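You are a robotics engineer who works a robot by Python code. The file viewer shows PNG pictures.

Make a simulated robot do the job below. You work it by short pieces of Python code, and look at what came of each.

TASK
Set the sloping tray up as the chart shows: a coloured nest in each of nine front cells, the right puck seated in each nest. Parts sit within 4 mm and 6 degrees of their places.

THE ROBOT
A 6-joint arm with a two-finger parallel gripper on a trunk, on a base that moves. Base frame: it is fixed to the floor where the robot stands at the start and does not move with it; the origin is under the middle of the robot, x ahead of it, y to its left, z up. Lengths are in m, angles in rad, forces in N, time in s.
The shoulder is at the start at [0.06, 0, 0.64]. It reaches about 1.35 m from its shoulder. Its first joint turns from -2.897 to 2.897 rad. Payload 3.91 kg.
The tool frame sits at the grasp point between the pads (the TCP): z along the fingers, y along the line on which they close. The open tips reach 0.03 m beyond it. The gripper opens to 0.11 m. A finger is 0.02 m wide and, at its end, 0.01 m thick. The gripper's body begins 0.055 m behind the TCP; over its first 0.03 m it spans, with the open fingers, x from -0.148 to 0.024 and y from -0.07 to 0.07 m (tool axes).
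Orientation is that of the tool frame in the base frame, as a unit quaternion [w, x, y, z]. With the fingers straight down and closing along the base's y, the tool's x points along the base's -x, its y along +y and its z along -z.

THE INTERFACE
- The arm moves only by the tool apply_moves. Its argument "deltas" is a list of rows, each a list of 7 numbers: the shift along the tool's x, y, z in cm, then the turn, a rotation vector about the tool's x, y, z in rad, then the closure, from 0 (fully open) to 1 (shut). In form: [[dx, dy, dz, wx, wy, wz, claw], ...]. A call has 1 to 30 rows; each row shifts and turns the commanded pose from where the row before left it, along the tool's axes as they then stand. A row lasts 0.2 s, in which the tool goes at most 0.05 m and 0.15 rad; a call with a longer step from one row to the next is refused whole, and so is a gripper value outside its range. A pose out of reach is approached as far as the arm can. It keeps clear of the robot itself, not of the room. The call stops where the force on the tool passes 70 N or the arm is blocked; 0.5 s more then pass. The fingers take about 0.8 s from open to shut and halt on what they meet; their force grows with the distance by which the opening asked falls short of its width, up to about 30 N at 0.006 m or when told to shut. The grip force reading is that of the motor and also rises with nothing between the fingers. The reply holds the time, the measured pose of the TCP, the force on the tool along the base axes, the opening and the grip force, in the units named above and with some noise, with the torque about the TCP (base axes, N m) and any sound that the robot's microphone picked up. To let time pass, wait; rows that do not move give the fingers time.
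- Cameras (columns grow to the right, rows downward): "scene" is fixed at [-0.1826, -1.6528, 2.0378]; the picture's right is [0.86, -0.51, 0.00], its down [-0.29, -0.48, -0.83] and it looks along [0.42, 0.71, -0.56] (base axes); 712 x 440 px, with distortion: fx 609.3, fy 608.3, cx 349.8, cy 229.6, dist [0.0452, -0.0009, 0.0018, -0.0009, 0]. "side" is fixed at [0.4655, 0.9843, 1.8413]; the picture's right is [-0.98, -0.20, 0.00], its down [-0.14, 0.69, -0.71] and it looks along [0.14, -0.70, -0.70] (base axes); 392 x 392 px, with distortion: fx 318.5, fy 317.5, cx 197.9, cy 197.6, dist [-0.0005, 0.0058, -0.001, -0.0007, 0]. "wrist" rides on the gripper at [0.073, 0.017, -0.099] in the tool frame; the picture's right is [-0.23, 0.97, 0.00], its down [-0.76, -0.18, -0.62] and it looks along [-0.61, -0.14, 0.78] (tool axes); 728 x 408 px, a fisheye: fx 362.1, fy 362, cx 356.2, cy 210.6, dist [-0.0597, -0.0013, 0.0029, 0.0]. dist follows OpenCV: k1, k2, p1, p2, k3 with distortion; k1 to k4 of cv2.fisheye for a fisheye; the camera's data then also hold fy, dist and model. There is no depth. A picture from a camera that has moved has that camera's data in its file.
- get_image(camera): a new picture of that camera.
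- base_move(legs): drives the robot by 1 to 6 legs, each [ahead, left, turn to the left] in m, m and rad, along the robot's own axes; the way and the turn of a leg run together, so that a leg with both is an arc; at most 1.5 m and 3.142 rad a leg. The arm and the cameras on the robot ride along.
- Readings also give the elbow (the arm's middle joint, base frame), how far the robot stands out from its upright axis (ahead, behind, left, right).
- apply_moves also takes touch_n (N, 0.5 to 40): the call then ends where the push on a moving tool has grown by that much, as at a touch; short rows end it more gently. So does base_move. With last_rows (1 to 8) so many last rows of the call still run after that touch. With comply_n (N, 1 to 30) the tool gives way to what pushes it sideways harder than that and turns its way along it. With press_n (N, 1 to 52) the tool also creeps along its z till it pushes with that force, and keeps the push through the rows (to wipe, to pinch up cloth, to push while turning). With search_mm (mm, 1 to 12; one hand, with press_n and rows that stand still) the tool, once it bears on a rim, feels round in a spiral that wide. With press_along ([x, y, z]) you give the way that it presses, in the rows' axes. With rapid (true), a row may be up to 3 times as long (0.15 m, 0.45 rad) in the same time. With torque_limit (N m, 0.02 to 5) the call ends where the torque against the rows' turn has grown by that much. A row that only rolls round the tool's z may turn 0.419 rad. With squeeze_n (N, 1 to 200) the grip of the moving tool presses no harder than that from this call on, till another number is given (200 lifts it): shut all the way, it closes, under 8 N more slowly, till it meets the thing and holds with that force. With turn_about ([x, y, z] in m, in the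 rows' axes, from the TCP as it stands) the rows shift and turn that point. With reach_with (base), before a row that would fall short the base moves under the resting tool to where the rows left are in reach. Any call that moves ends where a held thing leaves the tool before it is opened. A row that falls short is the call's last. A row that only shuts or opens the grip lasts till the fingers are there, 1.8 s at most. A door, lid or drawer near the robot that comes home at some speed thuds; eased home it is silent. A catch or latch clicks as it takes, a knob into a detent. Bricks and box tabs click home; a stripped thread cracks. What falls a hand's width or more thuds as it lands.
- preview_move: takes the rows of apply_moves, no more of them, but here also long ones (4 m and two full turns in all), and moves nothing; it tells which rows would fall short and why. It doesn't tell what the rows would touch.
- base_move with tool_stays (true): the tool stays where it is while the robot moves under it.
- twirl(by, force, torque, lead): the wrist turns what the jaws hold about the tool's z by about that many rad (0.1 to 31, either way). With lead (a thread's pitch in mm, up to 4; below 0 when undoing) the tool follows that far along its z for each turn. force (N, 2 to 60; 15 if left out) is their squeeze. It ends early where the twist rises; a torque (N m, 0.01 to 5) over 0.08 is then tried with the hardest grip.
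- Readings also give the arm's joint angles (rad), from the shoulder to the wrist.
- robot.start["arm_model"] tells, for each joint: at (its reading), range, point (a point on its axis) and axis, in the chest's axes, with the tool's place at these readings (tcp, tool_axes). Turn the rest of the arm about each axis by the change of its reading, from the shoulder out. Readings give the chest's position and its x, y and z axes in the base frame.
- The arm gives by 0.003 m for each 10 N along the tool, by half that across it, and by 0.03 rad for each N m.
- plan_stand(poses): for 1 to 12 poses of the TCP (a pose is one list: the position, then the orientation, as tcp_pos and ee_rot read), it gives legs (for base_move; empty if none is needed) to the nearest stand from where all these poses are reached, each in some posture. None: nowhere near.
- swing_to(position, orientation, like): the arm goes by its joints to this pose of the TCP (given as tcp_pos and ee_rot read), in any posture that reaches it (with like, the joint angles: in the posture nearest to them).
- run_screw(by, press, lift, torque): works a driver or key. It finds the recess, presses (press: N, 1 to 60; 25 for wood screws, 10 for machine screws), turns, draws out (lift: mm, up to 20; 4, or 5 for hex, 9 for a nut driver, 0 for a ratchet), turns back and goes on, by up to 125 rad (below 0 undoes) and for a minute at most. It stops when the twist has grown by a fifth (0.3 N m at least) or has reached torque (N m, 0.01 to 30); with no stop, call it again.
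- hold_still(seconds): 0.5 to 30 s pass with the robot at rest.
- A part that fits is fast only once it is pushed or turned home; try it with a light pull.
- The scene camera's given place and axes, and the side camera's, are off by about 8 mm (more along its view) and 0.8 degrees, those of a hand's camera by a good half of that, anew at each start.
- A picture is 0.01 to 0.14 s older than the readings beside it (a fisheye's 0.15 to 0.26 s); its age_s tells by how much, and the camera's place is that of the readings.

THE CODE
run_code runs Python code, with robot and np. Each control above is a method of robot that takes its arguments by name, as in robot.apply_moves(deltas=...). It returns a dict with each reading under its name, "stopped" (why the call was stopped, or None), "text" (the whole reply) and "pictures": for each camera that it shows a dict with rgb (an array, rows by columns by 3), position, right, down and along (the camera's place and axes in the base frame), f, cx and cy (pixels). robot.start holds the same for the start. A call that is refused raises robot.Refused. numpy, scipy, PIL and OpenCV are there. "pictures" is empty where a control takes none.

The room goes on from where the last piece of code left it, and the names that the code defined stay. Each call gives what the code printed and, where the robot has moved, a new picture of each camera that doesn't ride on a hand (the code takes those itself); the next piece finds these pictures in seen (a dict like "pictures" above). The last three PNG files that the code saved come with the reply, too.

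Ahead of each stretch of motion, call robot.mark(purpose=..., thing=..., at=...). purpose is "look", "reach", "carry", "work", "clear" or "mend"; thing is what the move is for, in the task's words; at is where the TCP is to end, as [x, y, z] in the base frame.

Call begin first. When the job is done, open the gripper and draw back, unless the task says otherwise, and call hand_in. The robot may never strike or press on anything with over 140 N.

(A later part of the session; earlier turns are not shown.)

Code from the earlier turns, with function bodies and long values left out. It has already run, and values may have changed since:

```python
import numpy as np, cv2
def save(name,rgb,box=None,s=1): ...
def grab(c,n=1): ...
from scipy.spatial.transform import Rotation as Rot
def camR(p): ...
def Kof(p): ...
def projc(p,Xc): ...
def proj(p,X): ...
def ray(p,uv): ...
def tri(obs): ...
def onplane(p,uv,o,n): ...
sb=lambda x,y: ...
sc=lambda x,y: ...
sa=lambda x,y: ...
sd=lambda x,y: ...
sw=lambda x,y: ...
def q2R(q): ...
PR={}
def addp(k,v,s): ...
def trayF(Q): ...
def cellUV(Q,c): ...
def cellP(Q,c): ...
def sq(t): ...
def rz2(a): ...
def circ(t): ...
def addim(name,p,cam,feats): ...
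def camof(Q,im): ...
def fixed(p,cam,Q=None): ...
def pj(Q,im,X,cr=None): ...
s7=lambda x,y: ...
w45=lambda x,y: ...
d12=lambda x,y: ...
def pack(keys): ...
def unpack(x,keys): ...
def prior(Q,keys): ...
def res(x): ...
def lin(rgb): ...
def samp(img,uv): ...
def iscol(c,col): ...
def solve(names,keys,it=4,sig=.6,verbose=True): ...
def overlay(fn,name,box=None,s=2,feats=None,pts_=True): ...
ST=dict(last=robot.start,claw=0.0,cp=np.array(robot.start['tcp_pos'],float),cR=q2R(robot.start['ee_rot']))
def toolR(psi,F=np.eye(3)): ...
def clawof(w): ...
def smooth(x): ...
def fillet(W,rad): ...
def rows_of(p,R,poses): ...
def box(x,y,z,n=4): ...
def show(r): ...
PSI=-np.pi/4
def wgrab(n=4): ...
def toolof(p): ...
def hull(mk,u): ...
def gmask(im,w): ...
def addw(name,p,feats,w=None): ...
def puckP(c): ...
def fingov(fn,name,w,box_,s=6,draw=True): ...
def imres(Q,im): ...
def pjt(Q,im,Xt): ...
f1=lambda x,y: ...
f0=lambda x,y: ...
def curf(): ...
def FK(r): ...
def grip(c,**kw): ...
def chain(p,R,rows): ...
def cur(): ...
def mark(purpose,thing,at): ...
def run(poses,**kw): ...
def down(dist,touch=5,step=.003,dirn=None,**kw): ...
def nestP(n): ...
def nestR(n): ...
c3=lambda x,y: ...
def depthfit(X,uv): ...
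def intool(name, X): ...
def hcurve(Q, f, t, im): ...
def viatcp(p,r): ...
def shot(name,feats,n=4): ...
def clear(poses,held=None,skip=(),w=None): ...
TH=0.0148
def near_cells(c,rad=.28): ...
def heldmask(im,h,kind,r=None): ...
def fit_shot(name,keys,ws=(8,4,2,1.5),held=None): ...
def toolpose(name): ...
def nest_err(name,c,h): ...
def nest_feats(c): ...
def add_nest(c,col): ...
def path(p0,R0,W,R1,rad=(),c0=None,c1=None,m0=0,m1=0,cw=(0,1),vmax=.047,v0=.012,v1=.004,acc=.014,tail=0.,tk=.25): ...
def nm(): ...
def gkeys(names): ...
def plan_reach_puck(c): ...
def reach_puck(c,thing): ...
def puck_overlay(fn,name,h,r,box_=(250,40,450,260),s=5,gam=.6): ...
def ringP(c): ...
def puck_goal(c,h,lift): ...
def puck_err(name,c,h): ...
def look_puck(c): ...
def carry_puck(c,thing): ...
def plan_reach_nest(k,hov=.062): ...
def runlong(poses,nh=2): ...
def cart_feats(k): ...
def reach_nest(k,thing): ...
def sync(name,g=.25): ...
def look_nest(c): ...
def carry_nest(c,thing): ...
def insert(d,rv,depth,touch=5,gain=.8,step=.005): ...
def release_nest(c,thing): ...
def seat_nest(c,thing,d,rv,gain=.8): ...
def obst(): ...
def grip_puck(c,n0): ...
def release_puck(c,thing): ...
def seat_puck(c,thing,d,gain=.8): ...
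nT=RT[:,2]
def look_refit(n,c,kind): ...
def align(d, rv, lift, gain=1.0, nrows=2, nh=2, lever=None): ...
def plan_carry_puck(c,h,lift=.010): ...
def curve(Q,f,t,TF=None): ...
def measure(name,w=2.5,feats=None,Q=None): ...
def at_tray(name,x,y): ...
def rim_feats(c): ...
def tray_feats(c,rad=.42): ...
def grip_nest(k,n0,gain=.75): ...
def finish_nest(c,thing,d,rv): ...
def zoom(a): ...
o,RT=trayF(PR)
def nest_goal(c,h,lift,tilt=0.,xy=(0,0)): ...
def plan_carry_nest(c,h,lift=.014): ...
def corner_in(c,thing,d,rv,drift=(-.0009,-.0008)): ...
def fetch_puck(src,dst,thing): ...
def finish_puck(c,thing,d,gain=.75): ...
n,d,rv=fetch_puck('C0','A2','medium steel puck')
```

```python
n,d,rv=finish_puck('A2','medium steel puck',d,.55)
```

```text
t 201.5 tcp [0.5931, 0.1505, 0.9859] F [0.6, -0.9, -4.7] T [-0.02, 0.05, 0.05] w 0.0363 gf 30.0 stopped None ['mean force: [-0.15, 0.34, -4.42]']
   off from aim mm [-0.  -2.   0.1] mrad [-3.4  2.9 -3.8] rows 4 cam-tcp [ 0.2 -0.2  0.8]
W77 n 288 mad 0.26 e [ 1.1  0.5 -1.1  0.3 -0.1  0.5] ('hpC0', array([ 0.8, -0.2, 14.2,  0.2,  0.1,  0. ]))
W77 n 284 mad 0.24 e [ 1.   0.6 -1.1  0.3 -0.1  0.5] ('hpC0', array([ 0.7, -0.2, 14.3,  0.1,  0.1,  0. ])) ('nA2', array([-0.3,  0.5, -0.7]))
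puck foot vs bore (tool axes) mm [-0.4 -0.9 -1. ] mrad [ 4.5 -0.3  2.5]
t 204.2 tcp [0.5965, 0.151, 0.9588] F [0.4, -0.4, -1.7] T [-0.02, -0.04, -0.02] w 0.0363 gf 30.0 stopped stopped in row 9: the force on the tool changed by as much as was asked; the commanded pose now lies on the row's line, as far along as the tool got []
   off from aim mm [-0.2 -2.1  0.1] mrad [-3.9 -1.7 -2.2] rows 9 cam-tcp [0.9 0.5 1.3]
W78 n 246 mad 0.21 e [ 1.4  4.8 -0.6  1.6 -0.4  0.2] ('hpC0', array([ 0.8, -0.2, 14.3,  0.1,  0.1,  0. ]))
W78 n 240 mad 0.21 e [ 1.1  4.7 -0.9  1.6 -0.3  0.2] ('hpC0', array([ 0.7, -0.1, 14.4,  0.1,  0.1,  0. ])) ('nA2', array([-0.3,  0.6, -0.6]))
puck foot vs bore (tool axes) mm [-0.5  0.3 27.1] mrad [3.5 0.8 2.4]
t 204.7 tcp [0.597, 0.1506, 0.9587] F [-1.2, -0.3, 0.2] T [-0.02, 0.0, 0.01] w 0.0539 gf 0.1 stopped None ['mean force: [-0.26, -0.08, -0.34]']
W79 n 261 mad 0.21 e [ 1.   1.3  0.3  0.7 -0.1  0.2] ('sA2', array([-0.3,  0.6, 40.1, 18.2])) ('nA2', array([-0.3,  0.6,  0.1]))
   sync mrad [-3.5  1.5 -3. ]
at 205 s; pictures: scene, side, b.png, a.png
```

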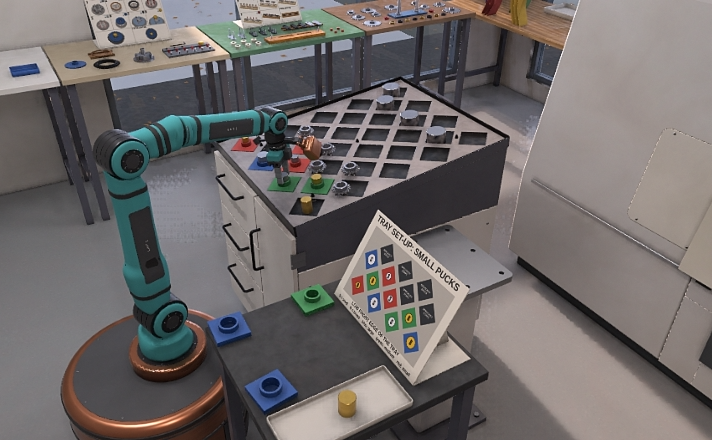

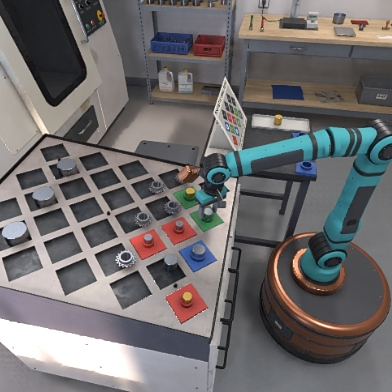

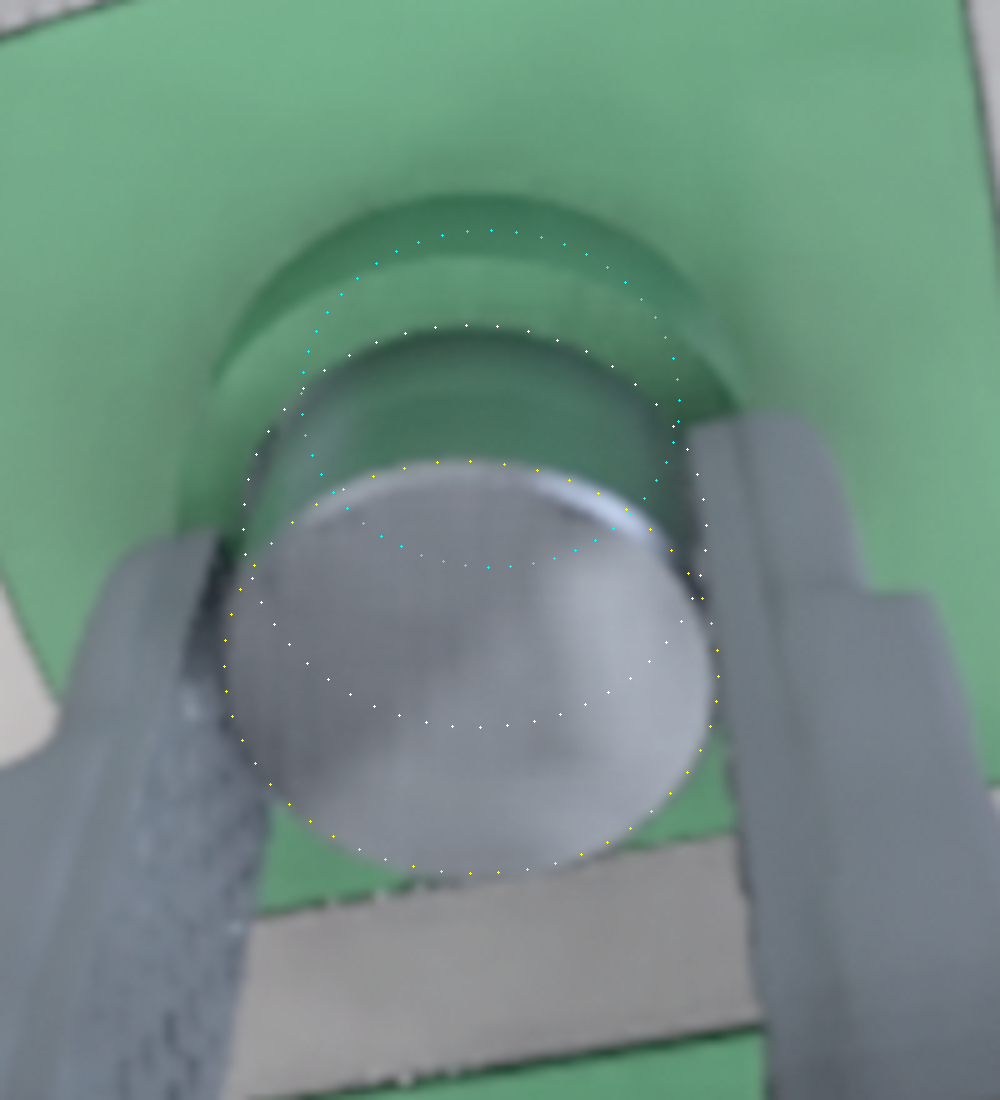

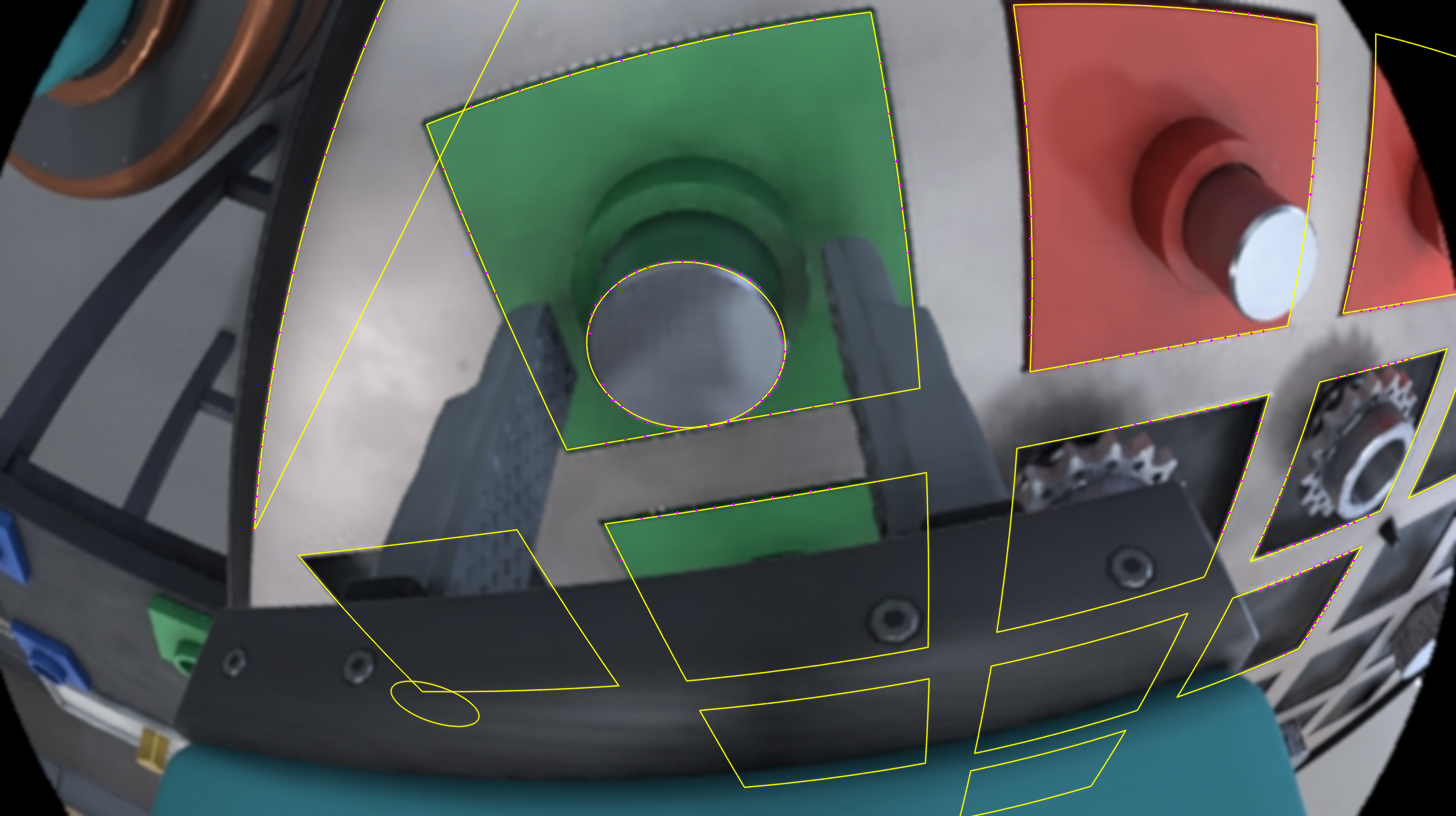

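```python
n=reach_nest('b1','blue nest')
```

```text
(22, [('nA2', 9), ('b1', 18), ('b1pl', 31), ('pA3', 63), ('teethC2', 69)])
t 209.6 tcp [0.1793, -0.3703, 0.8781] F [-0.4, 1.1, -0.3] T [0.01, 0.0, -0.04] w 0.0802 gf 0.0 stopped None ['mean force: [-0.41, 0.01, -0.71]']
   off from aim mm [-0.2 -2.4  0.5] mrad [-1.5  1.2 -0.9] rows 24 cam-tcp [ 0.3 -0.9  1.4]
W80 n 119 mad 0.32 e [-1.6 -0.   0.4 -0.4  1.   0.7]
W80 n 107 mad 0.29 e [-0.8  1.8  0.3  0.3  0.6  0.9] ('b1', array([ 179.9, -368.3,  -55.4]))
nest in tool mm [ 1.4  0.9 62.8] tool-aim [-0.4 -1.7  0.8] mrad [-1.6  2.5  2.3]
at 210 s; pictures: scene, side, a.png
```

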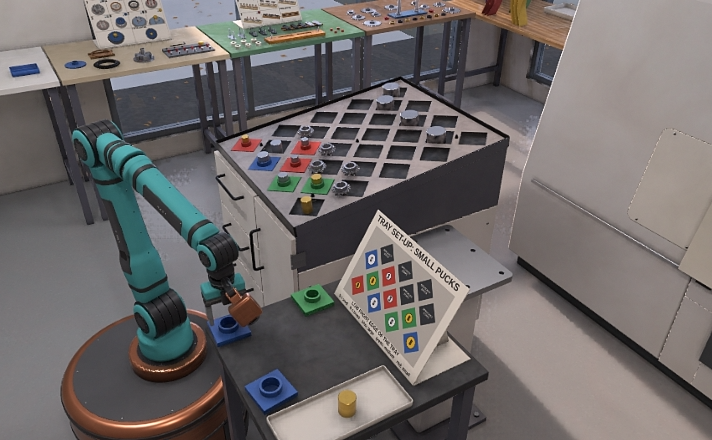

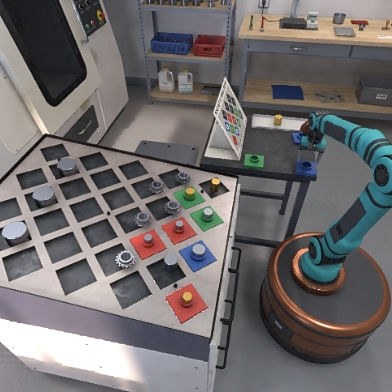

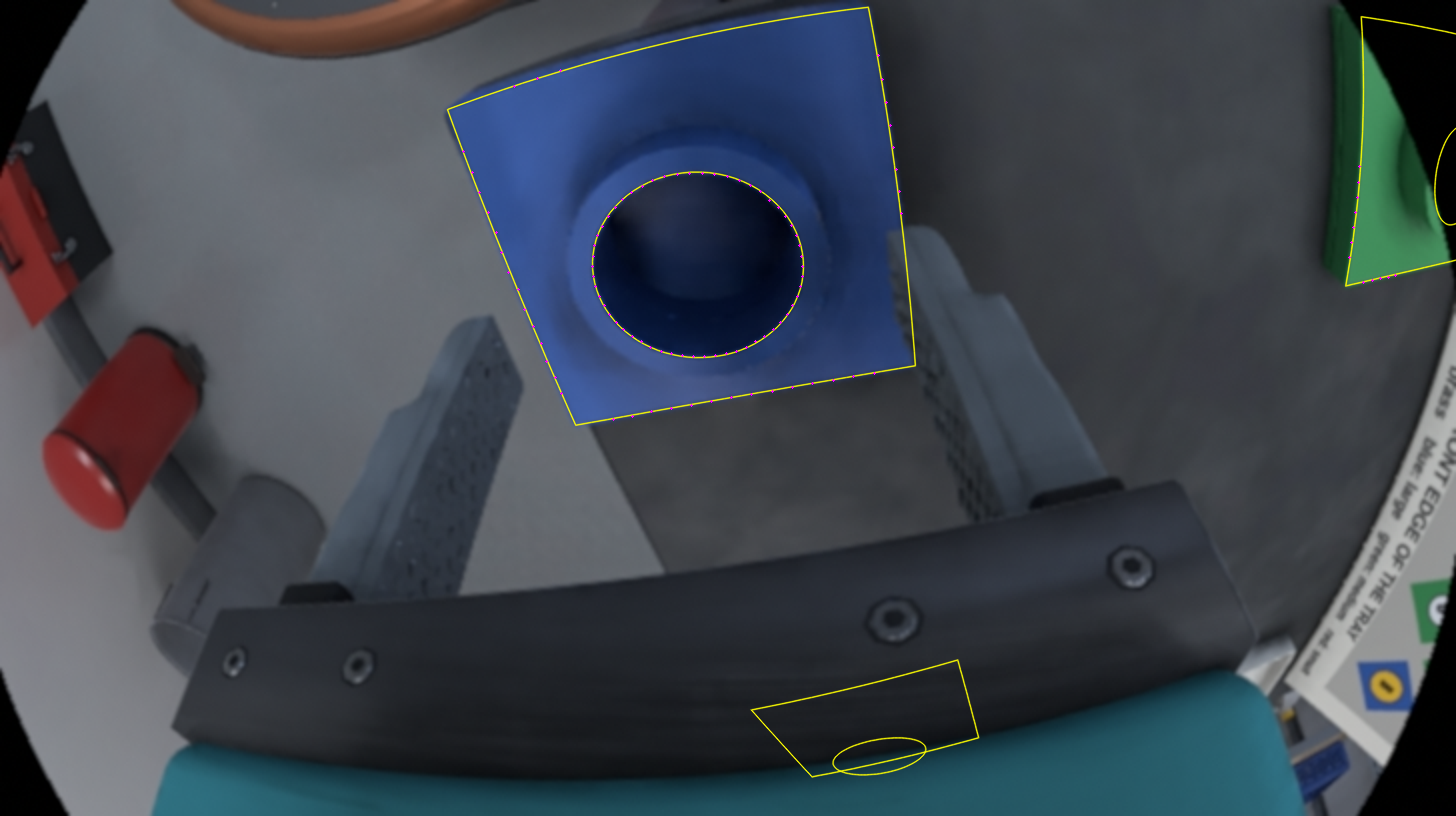

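```python
n=grip_nest('b1',n)
n,d,rv=carry_nest('C0','blue nest')
```

```text
t 212.1 tcp [0.1809, -0.3686, 0.8481] F [0.2, -1.0, 0.9] T [-0.08, 0.08, -0.02] w 0.057 gf 30.6 stopped None ['mean force: [-0.14, -0.05, -0.16]']
   off from aim mm [ 1.  -0.3 -1.5] mrad [-1.7  1.9  2.6] rows 5 cam-tcp [ 1.6 -1.6  1.2]
W81 n 74 mad 0.22 e [-0.3 -0.2 -0.3 -0.  -0.3  0.3] ('hb1', array([ 0.3, -0.1, 31.9, -2. ,  2.3,  3.4]))
   sync mrad [-1.1  2.1  1.9]
(31, [('teethD0', 12), ('sprD0', 26), ('sB1', 49), ('sA2', 49), ('sC1', 49)])
split 33
t 218.8 tcp [0.7688, 0.5191, 1.011] F [0.2, -0.7, -2.7] T [0.01, 0.03, -0.04] w 0.057 gf 29.9 stopped None []
   off from aim mm [-5.4  3.8  1.6] mrad [ 3.6 -2.2  1.4] rows 28 cam-tcp [ 0.6 -0.4  0.7]
t 220.0 tcp [0.7735, 0.5165, 0.9898] F [0.0, 0.2, -2.1] T [-0.02, 0.03, 0.01] w 0.057 gf 29.9 stopped None ['mean force: [0.06, -0.05, -2.33]']
   off from aim mm [-3.5  1.2  3.2] mrad [ 2.7 -2.7  0.8] rows 5 cam-tcp [-0.4  0.9  0.1]
W82 n 376 mad 0.25 e [ 1.1 -0.4 -0.5  0.8  0.6 -0.4] ('hb1', array([ 0.1, -0.1, 32.1, -2.9, -1. ,  0.1]))
nest underside vs cell (tool axes) mm [  0.6  -1.5 -16.9] mrad [ 39.7 -47.7  -4.3]
at 220 s; pictures: scene, side, c.png, a.png
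```

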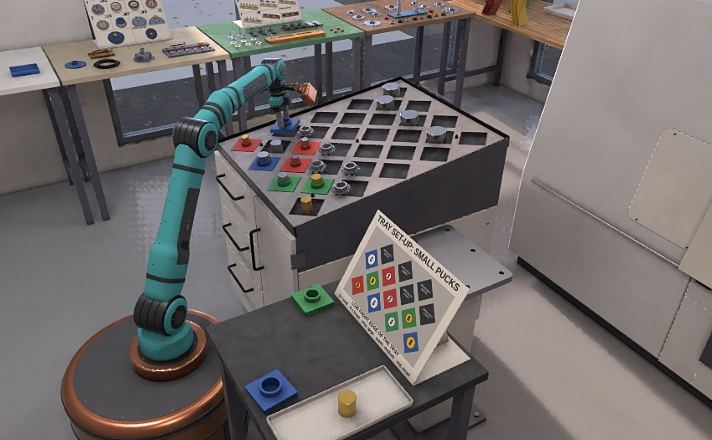

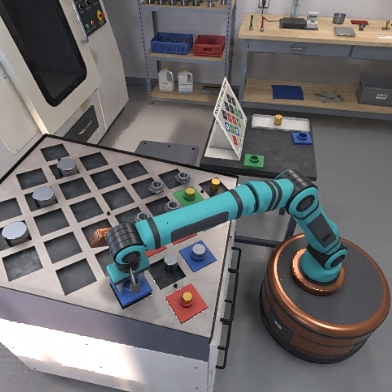

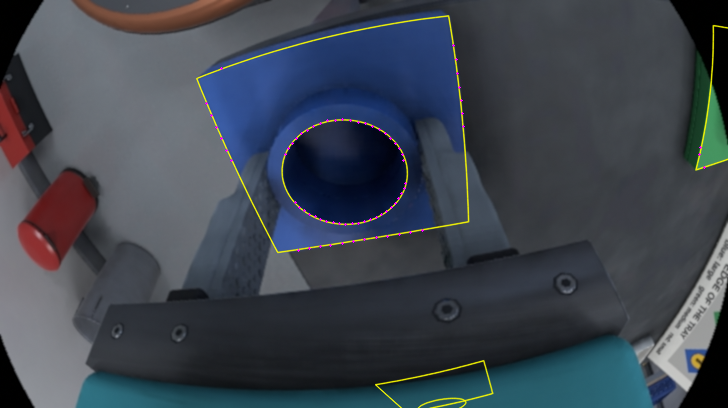

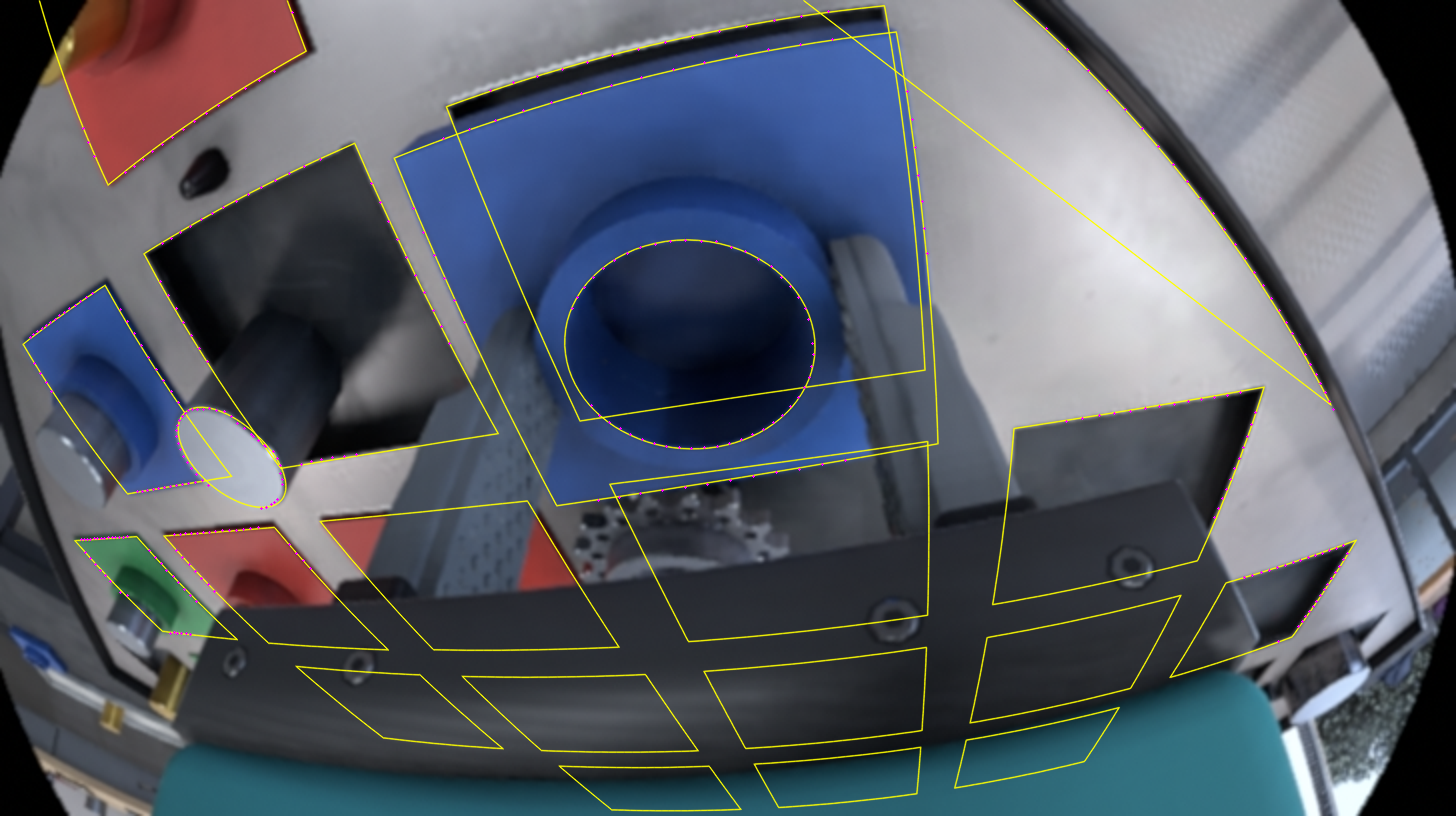

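```python
n,d,rv=corner_in('C0','blue nest',d,rv,drift=(-.0005,-.0004))
```

```text
t 222.2 tcp [0.7774, 0.5193, 0.9703] F [-3.2, -4.7, -2.7] T [-0.25, 0.16, 0.03] w 0.057 gf 29.8 stopped stopped in row 9: the force on the tool changed by as much as was asked; the commanded pose now lies on the row's line, as far along as the tool got []
   off from aim mm [-3.5  0.8  3.5] mrad [-46.7   1.1  -2.5] rows 12 cam-tcp [-1.3 -0.9  1. ]
W83 n 364 mad 0.27 e [ 2.   0.3 -0.7  1.3  0.7  0. ] ('hb1', array([ 0.1, -0.1, 32.1, -3.3,  0.7, -1.1]))
nest underside vs cell (tool axes) mm [1.  0.5 3.1] mrad [ 47.1 -41.5  -3.4]
NOT HOME
at 222 s; pictures: scene, side, a.png
```

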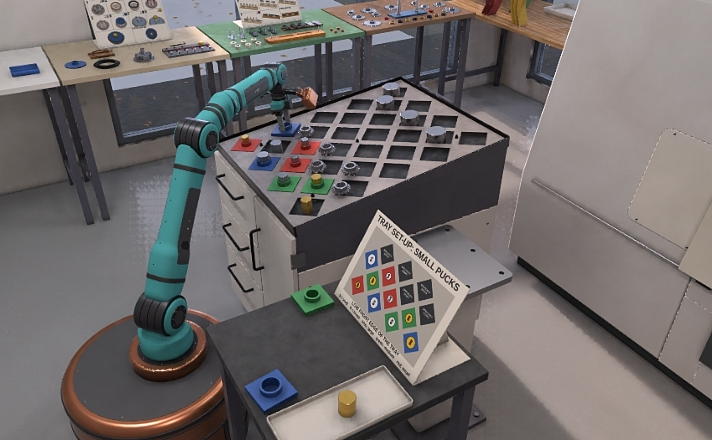

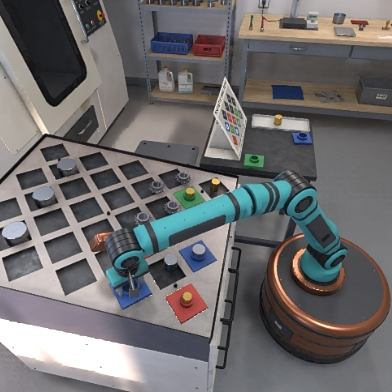

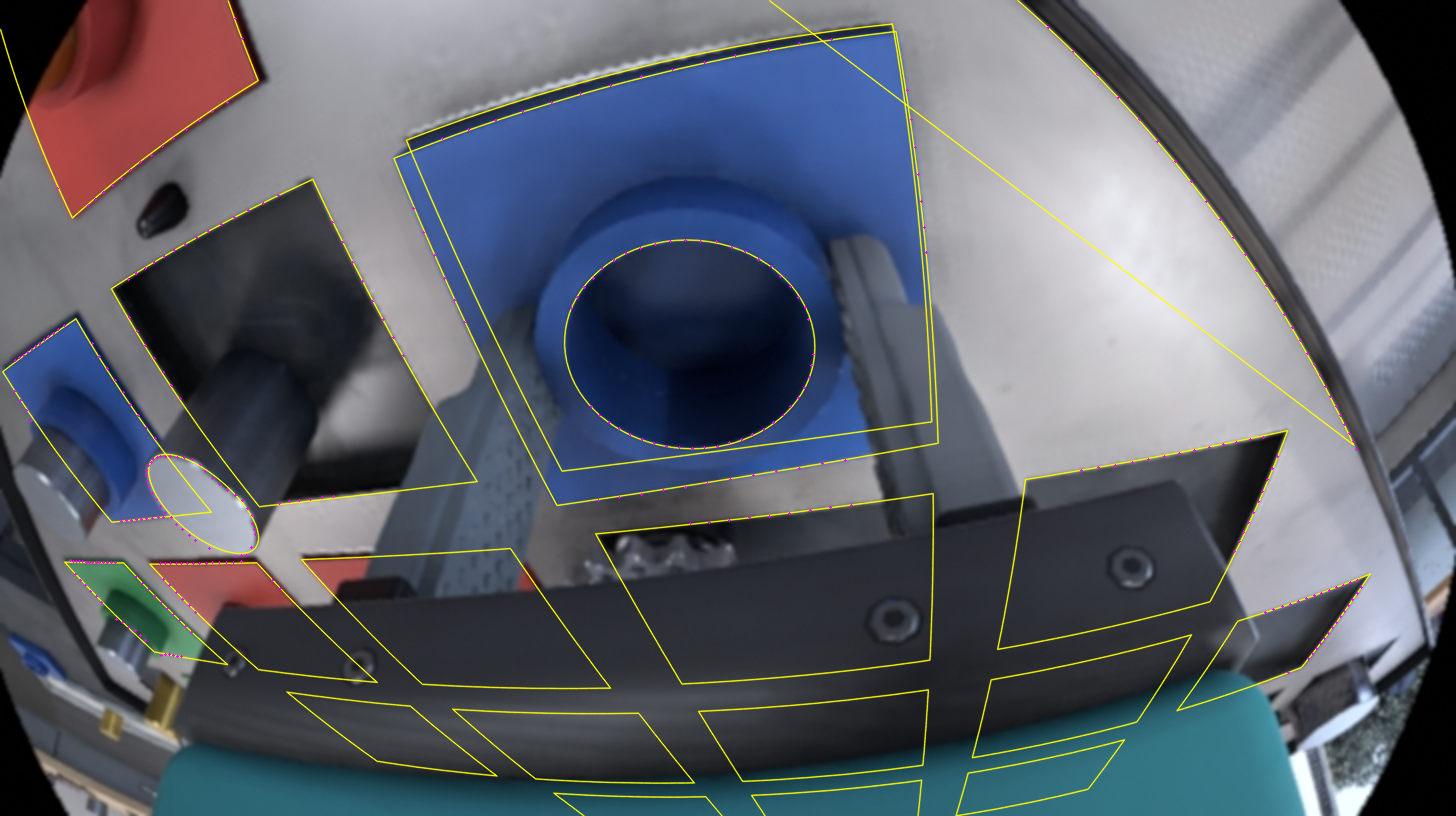

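```python
def level_in(c,thing,d,rv,back,tilt):
    o,RT=trayF(PR); B=toolR(PSI,RT); h=ST['held'][0]; v=PR[h]; Rh=Rot.from_rotvec(v[3:]).as_matrix(); L=ST['cR']@(v[:3]+Rh[:,2]*TH); poses=[]
    for z,f,g in[(.0045,.15,.6),(.0065,.5,.9),(.0085,.85,1),(.0105,1,1),(.0135,1,1),(.017,1,1)]:
        dR=B@Rot.from_rotvec(-np.r_[tilt,0]*f).as_matrix()@B.T
        poses.append((ST['cp']+B@np.r_[np.array(back)*g,max(z-d[2],0)]+L-dR@L,dR@ST['cR'],ST['claw']))
    run(poses,touch_n=12); n,d,rv=look_nest(c)
    if d[2]>.0118 and np.abs(rv[:2]).max()<.02: return release_nest(c,thing),d,rv
    print('NOT HOME'); return n,d,rv
B=toolR(PSI,RT); ST['cR']=B@Rot.from_rotvec(np.array([.0397,-.0477,0])*.65).as_matrix()@B.T@ST['cR']
print(np.round(Rot.from_matrix(B.T@ST['cR']).as_rotvec()*1000,1),np.round(Rot.from_matrix(B.T@toolpose(n)[1]).as_rotvec()*1000,1))
n,d,rv=level_in('C0','blue nest',d,rv,(-.0008,-.0016),(.038,-.043))
```

```text
[ 43.1 -42.4   0.9] [ 50.4 -42.3  -2.2]
t 223.8 tcp [0.7794, 0.5157, 0.9607] F [-2.5, -6.0, 5.3] T [-0.09, -0.02, -0.01] w 0.057 gf 29.5 stopped None []
   off from aim mm [-2.8  1.6  7.7] mrad [6.3 2.8 1.1] rows 6 cam-tcp [-0.4  0.1  1.5]
W84 n 329 mad 0.29 e [ 1.   1.9 -0.   0.4  0.8  0.6] ('hb1', array([-0. , -0.2, 32.3, -3.1, -4.1,  0.4]))
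nest underside vs cell (tool axes) mm [ 1.3  0.7 12.7] mrad [-0.7  4.3 -0.7]
t 225.2 tcp [0.7803, 0.5158, 0.9612] F [0.0, 0.0, -0.1] T [0.0, 0.02, 0.02] w 0.0755 gf 0.0 stopped None ['mean force: [-0.13, -0.11, -0.41]']
W85 n 339 mad 0.34 e [ 0.4 -0.7  1.5 -0.4  0.7  0.2] ('nC0', array([-0.2,  1.1,  1. ])) ('tz', array([1.8]))
   sync mrad [4.4 3.9 2.4]
at 225 s; pictures: scene, side, a.png
```

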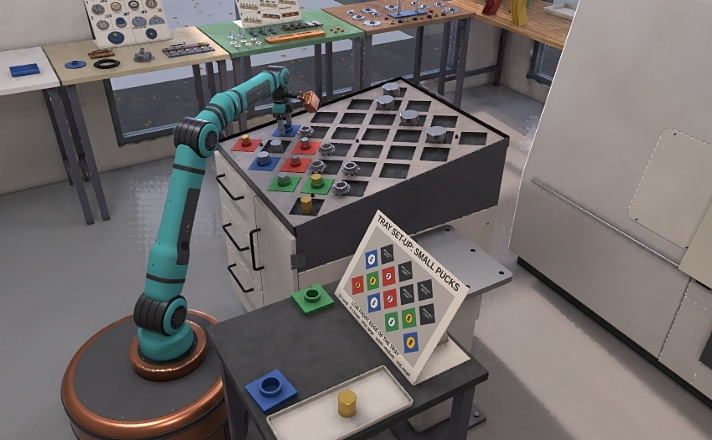

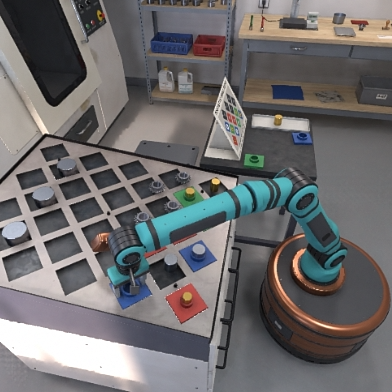

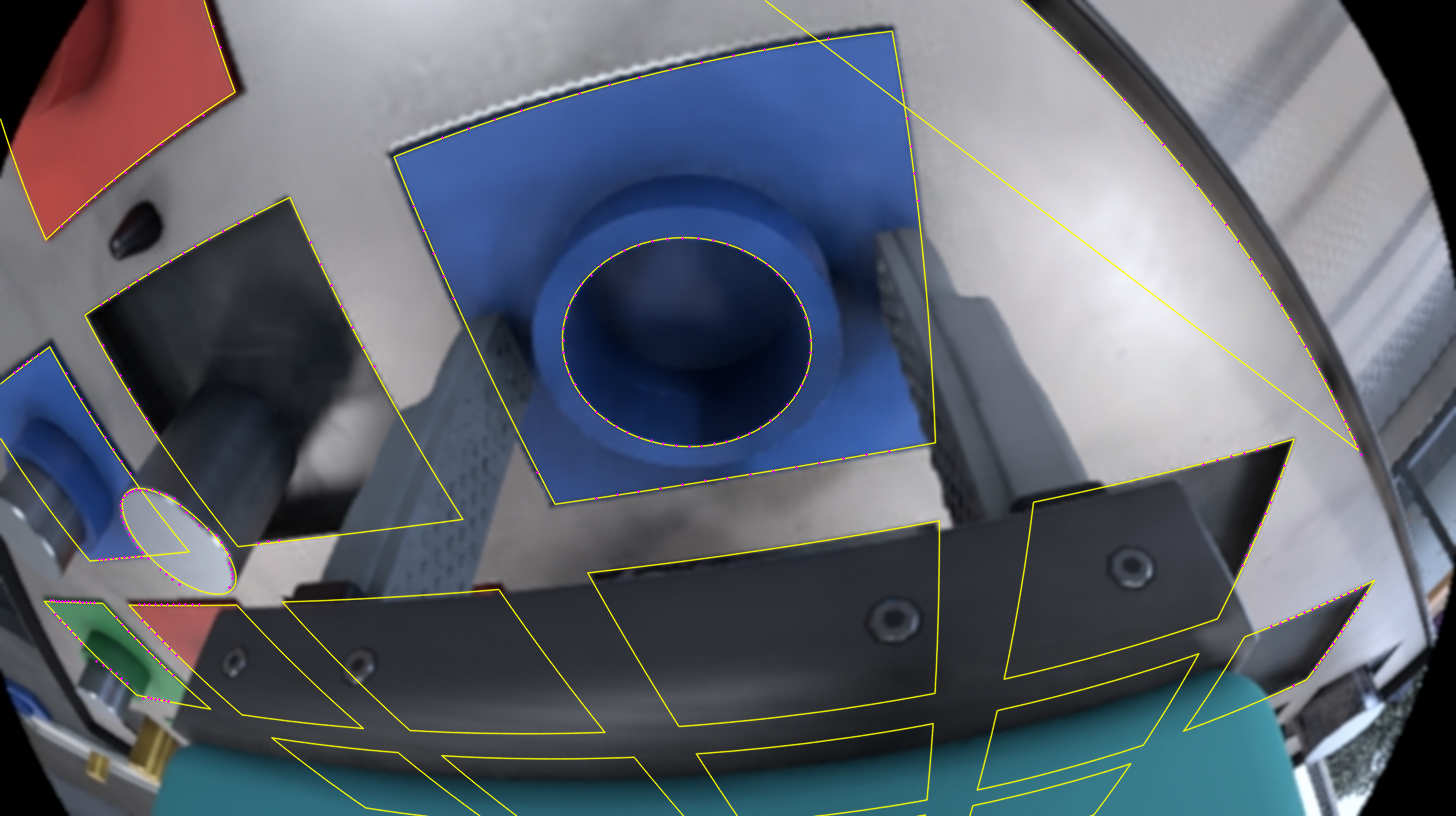

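```python
n,d,rv=fetch_puck('B0','C0','large steel puck')
```

```text
(12, [('nC0', 7), ('pB0', 10), ('nA1', 30), ('sA1', 37), ('teethD0', 54)])
t 228.1 tcp [0.6821, 0.396, 0.9571] F [0.1, -0.7, 1.2] T [0.0, 0.01, 0.03] w 0.0666 gf 0.1 stopped None []
   off from aim mm [ 1.3  0.3 -4.8] mrad [16.7  0.1 -1.9] rows 13 cam-tcp [ 0.9 -1.1  2.8]
W86 n 313 mad 0.31 e [ 1.6 -0.3  0.8  0.7 -0.4  1. ]
W86 n 306 mad 0.27 e [ 1.3 -0.5  0.6  0.6 -0.3  1. ] ('pB0', array([ -7.4, -28.8,  34.6,  22.4]))
puck top in tool mm [ 0.5 -1.3  7.8] axis [-0.0118 -0.0129  0.9998]
CHECK GRASP
at 228 s; pictures: scene, side, a.png
```

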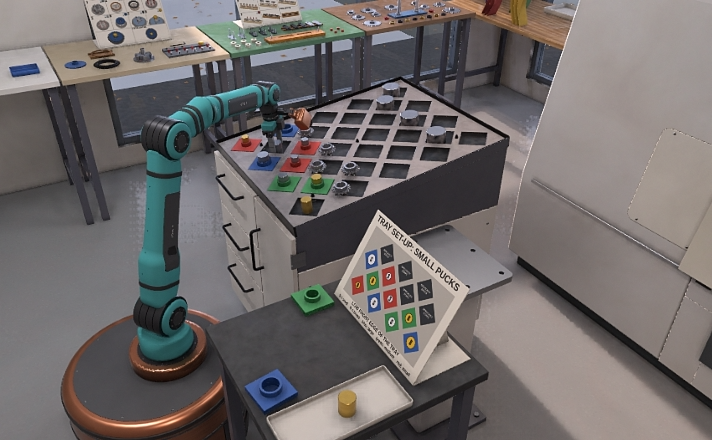

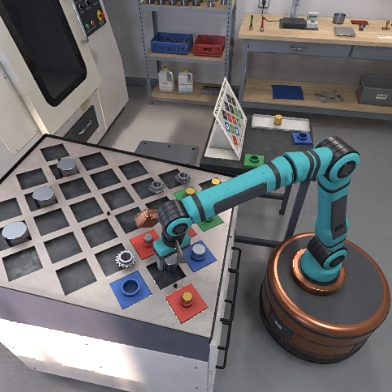

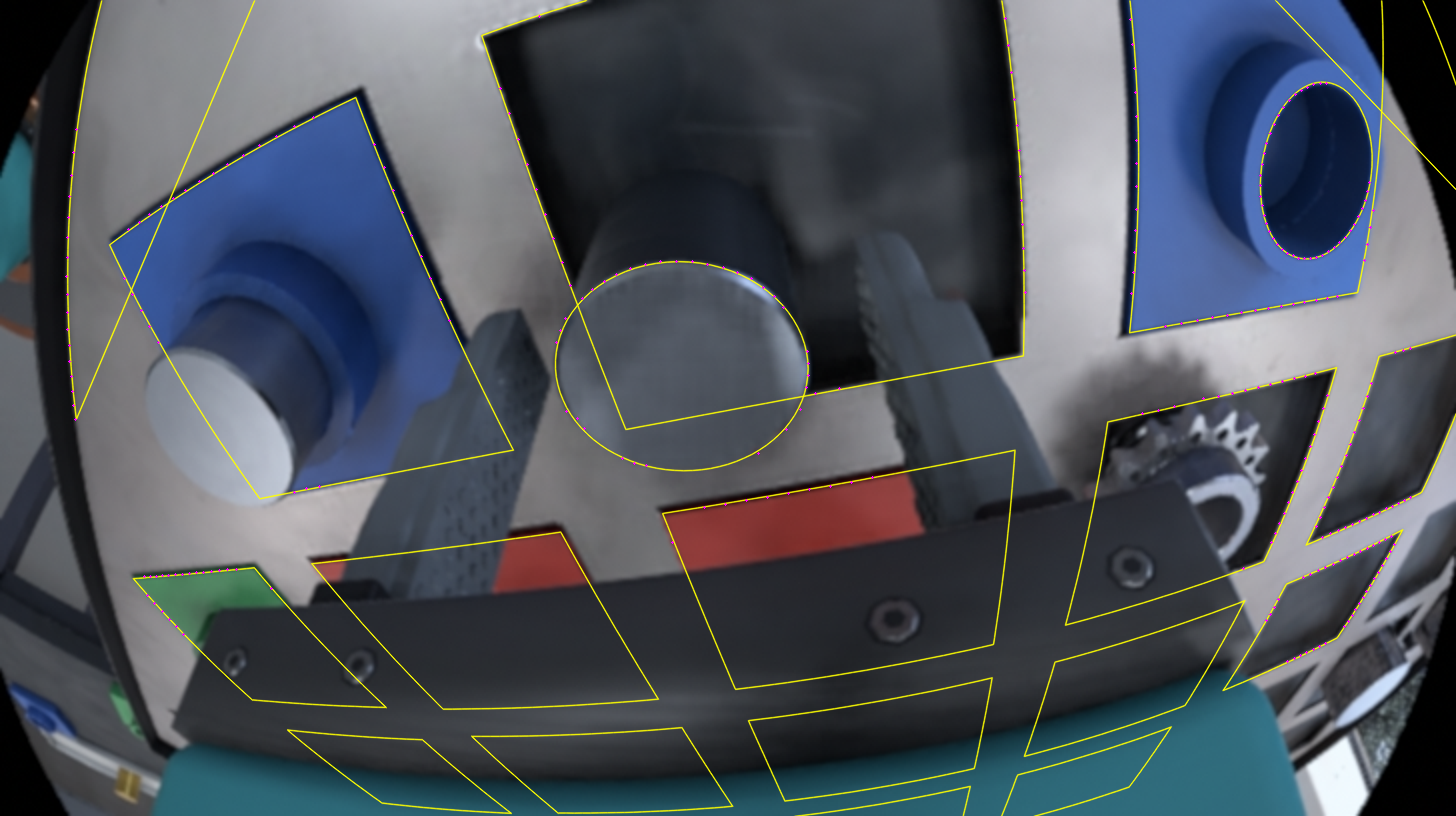

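```python
sync(n,.9); tgt=puckP('B0')+nT*.0135
poses=path(ST['cp'],ST['cR'],[tgt],toolR(PSI,RT),vmax=.004,v0=.003,v1=.003)
run(poses+[poses[-1]])
n=nm(); shot(n,tray_feats('B0')); fit_shot(n,[],ws=(7,4,2,1.5)); p,R=toolpose(n); X=R.T@(puckP('B0')-p); print(X*1000,R.T@-nT)
assert .0095<X[2]<.018 and abs(X[1])<.003
grip_puck('B0',n); n,d,rv=carry_puck('C0','large steel puck')
```

```text
sync mrad [17.6 -0.8  0.4]
t 228.9 tcp [0.6796, 0.3961, 0.9605] F [-0.7, 0.4, 0.7] T [-0.01, -0.01, 0.02] w 0.0666 gf 0.0 stopped None []
   off from aim mm [-0.8  0.7 -1.5] mrad [ 4.5 -2.5  1.2] rows 3 cam-tcp [-1.7  0.5  0.1]
W87 n 319 mad 0.26 e [ 1.4  0.7 -1.   0.7 -0.  -0.2]
[-0.027  -0.5573 11.6845] [-0.0015 -0.0048  1.    ]
t 229.9 tcp [0.6796, 0.396, 0.9605] F [-2.0, -0.1, 1.7] T [0.01, -0.01, 0.02] w 0.0447 gf 29.8 stopped None ['mean force: [-1.36, -0.49, 0.91]']
W88 n 311 mad 0.25 e [-0.3  0.6 -0.7  0.3 -0.   0.7] ('hpB0', array([ 0.1, -0. , 12.4,  0. , -1.4, -0. ]))
   sync mrad [ 3.9 -1.4  0.4]
(13, [('nA1', 41), ('teethD0', 47), ('sA1', 47), ('screw', 54), ('sprD0', 61)])
t 233.0 tcp [0.7731, 0.517, 1.0139] F [0.3, -0.1, -6.6] T [-0.02, 0.0, -0.03] w 0.0447 gf 29.9 stopped None ['mean force: [0.1, 0.51, -6.55]']
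   off from aim mm [ 0.1  0.7 -1.2] mrad [ 1.5 -1.8  0.2] rows 15 cam-tcp [-0.1 -0.   0.3]
W89 n 342 mad 0.25 e [ 0.1  0.7 -0.2  0.4  0.2  0.9] ('hpB0', array([-0.1, -0. , 12.8, -0.1, -1.2, -0. ]))
W89 n 335 mad 0.22 e [ 0.6  1.4 -0.6  0.7  0.1  1. ] ('hpB0', array([-0.1, -0. , 12.8, -0.1, -1.1, -0. ])) ('nC0', array([0.1, 1. , 2. ]))
puck foot vs bore (tool axes) mm [ 0.4  1.  -9.1] mrad [-0.9  1.7  0.4]
at 233 s; pictures: scene, side, c.png, b.png
```

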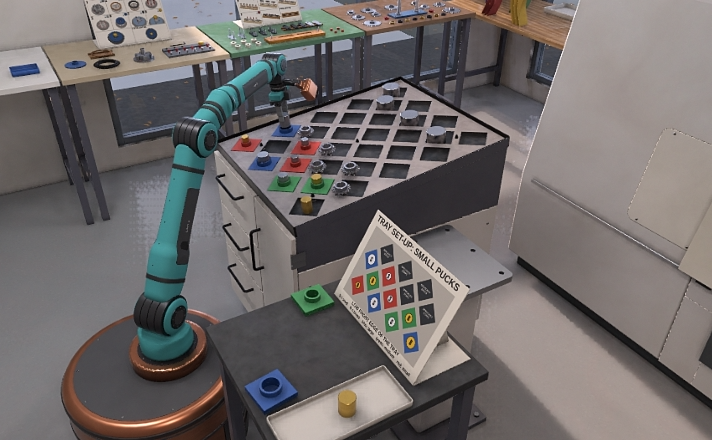

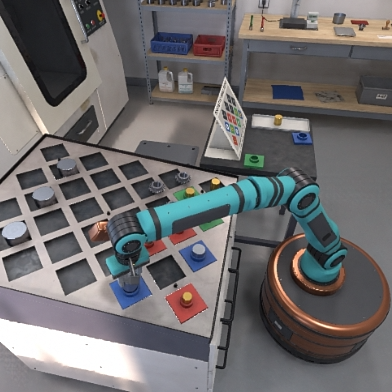

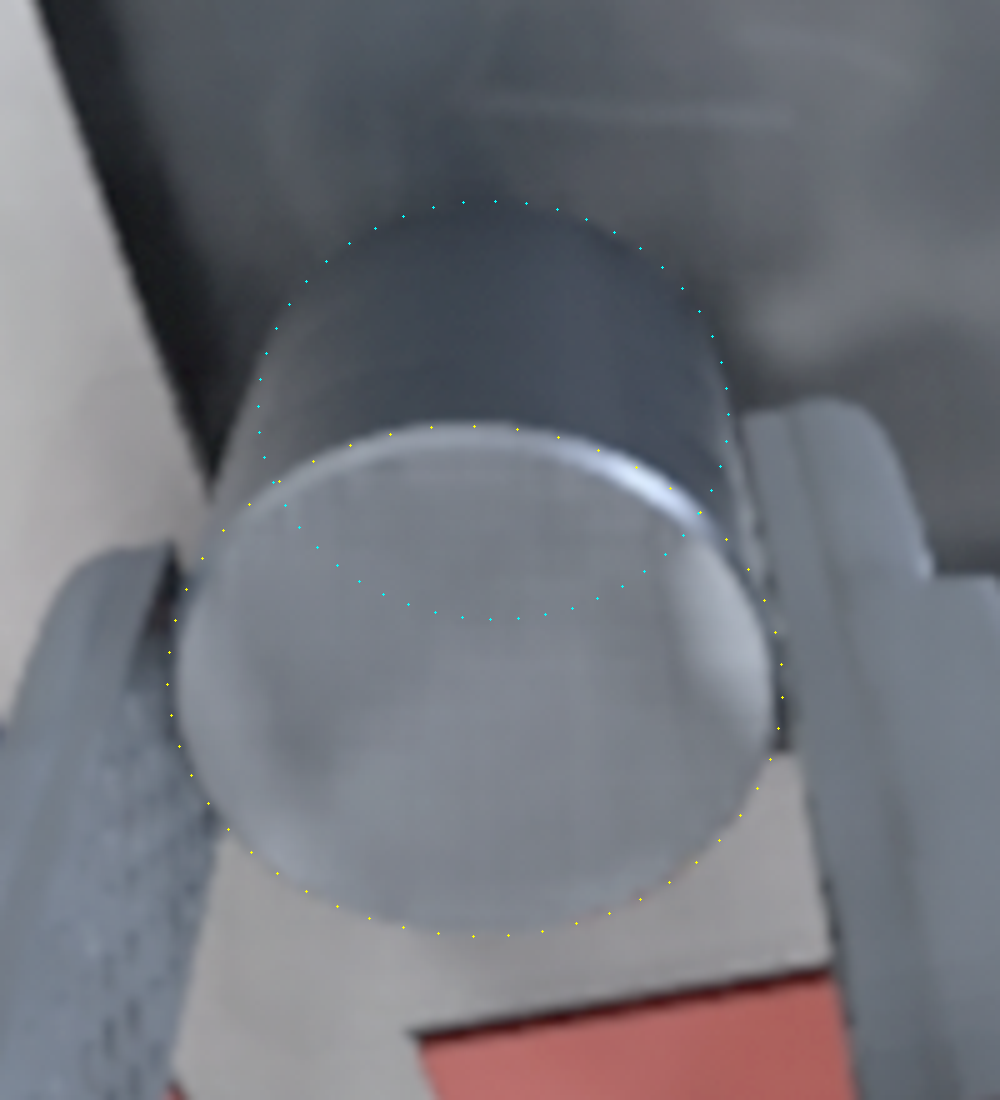

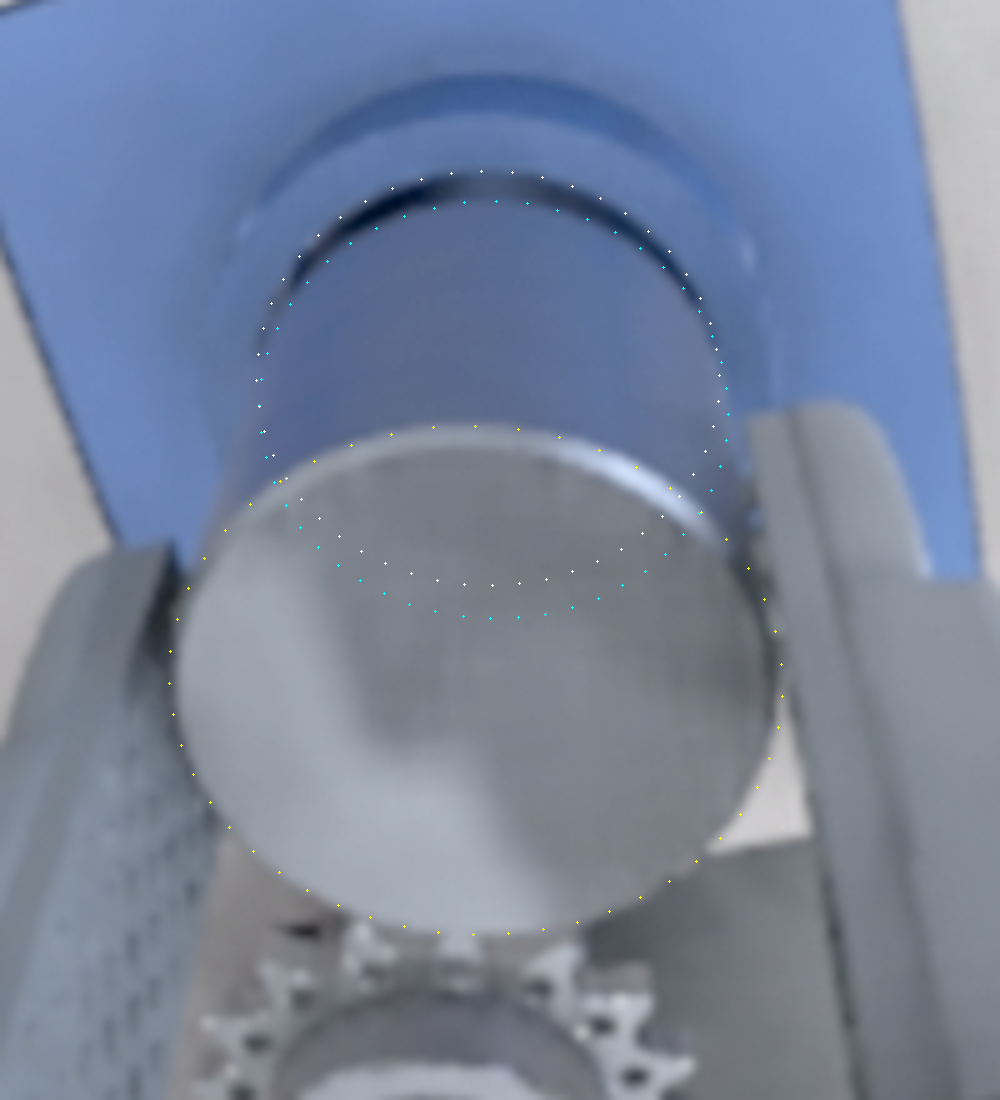

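```python
n,d,rv=finish_puck('C0','large steel puck',d,.6)
```

```text
t 233.9 tcp [0.7734, 0.5145, 1.0071] F [-0.2, -0.4, -6.4] T [-0.02, 0.04, 0.02] w 0.0447 gf 30.1 stopped None ['mean force: [0.03, -0.21, -6.63]']
   off from aim mm [-0.2 -1.2 -1. ] mrad [ 1.2 -0.3 -0.8] rows 4 cam-tcp [-0.1  0.7  0. ]
W90 n 331 mad 0.23 e [ 1.6  0.6 -1.   0.5  0.8  0.6] ('hpB0', array([-0.1, -0. , 12.7, -0.1, -1.2, -0. ]))
W90 n 325 mad 0.22 e [ 1.7  0.5 -0.9  0.5  0.7  0.6] ('hpB0', array([-0.1, -0.1, 12.8, -0. , -1.2, -0. ])) ('nC0', array([0.1, 1. , 2.5]))
puck foot vs bore (tool axes) mm [-0.4 -0.5 -2. ] mrad [-1.9  1.2  0.4]
t 236.1 tcp [0.7753, 0.5153, 0.9793] F [0.5, 0.6, 0.8] T [0.0, -0.02, -0.02] w 0.0447 gf 29.9 stopped None []
   off from aim mm [-2.4 -0.8  4. ] mrad [ 3.8 -4.4 -0.5] rows 9 cam-tcp [ 0.8 -0.2  0.5]
W91 n 323 mad 0.3 e [-1.1  2.5 -1.1  1.5  0.7  0.8] ('hpB0', array([-0.1, -0.1, 12.7, -0. , -1.2, -0. ]))
W91 n 314 mad 0.27 e [-2.1  1.1 -0.1  0.9  0.6  0.4] ('hpB0', array([-0.1, -0. , 12.7, -0. , -1.2, -0. ])) ('nC0', array([-1. ,  0.4,  2. ]))
puck foot vs bore (tool axes) mm [ 0.8 -0.2 26. ] mrad [-2.7  0.2  0.3]
t 237.6 tcp [0.7757, 0.5152, 0.9795] F [0.1, 0.5, 0.3] T [0.0, 0.0, 0.01] w 0.0627 gf 0.0 stopped None ['mean force: [-0.11, 0.0, -1.34]']
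W92 n 308 mad 0.31 e [ 1.2 -0.7 -0.3  0.7 -0.4  1.4] ('sC0', array([-0.4, -0.2, 39.4, 22.4])) ('nC0', array([-0.9,  0.5,  2.9]))
   sync mrad [ 1.   0.3 -0.1]
at 238 s; pictures: scene, side, b.png, a.png
```

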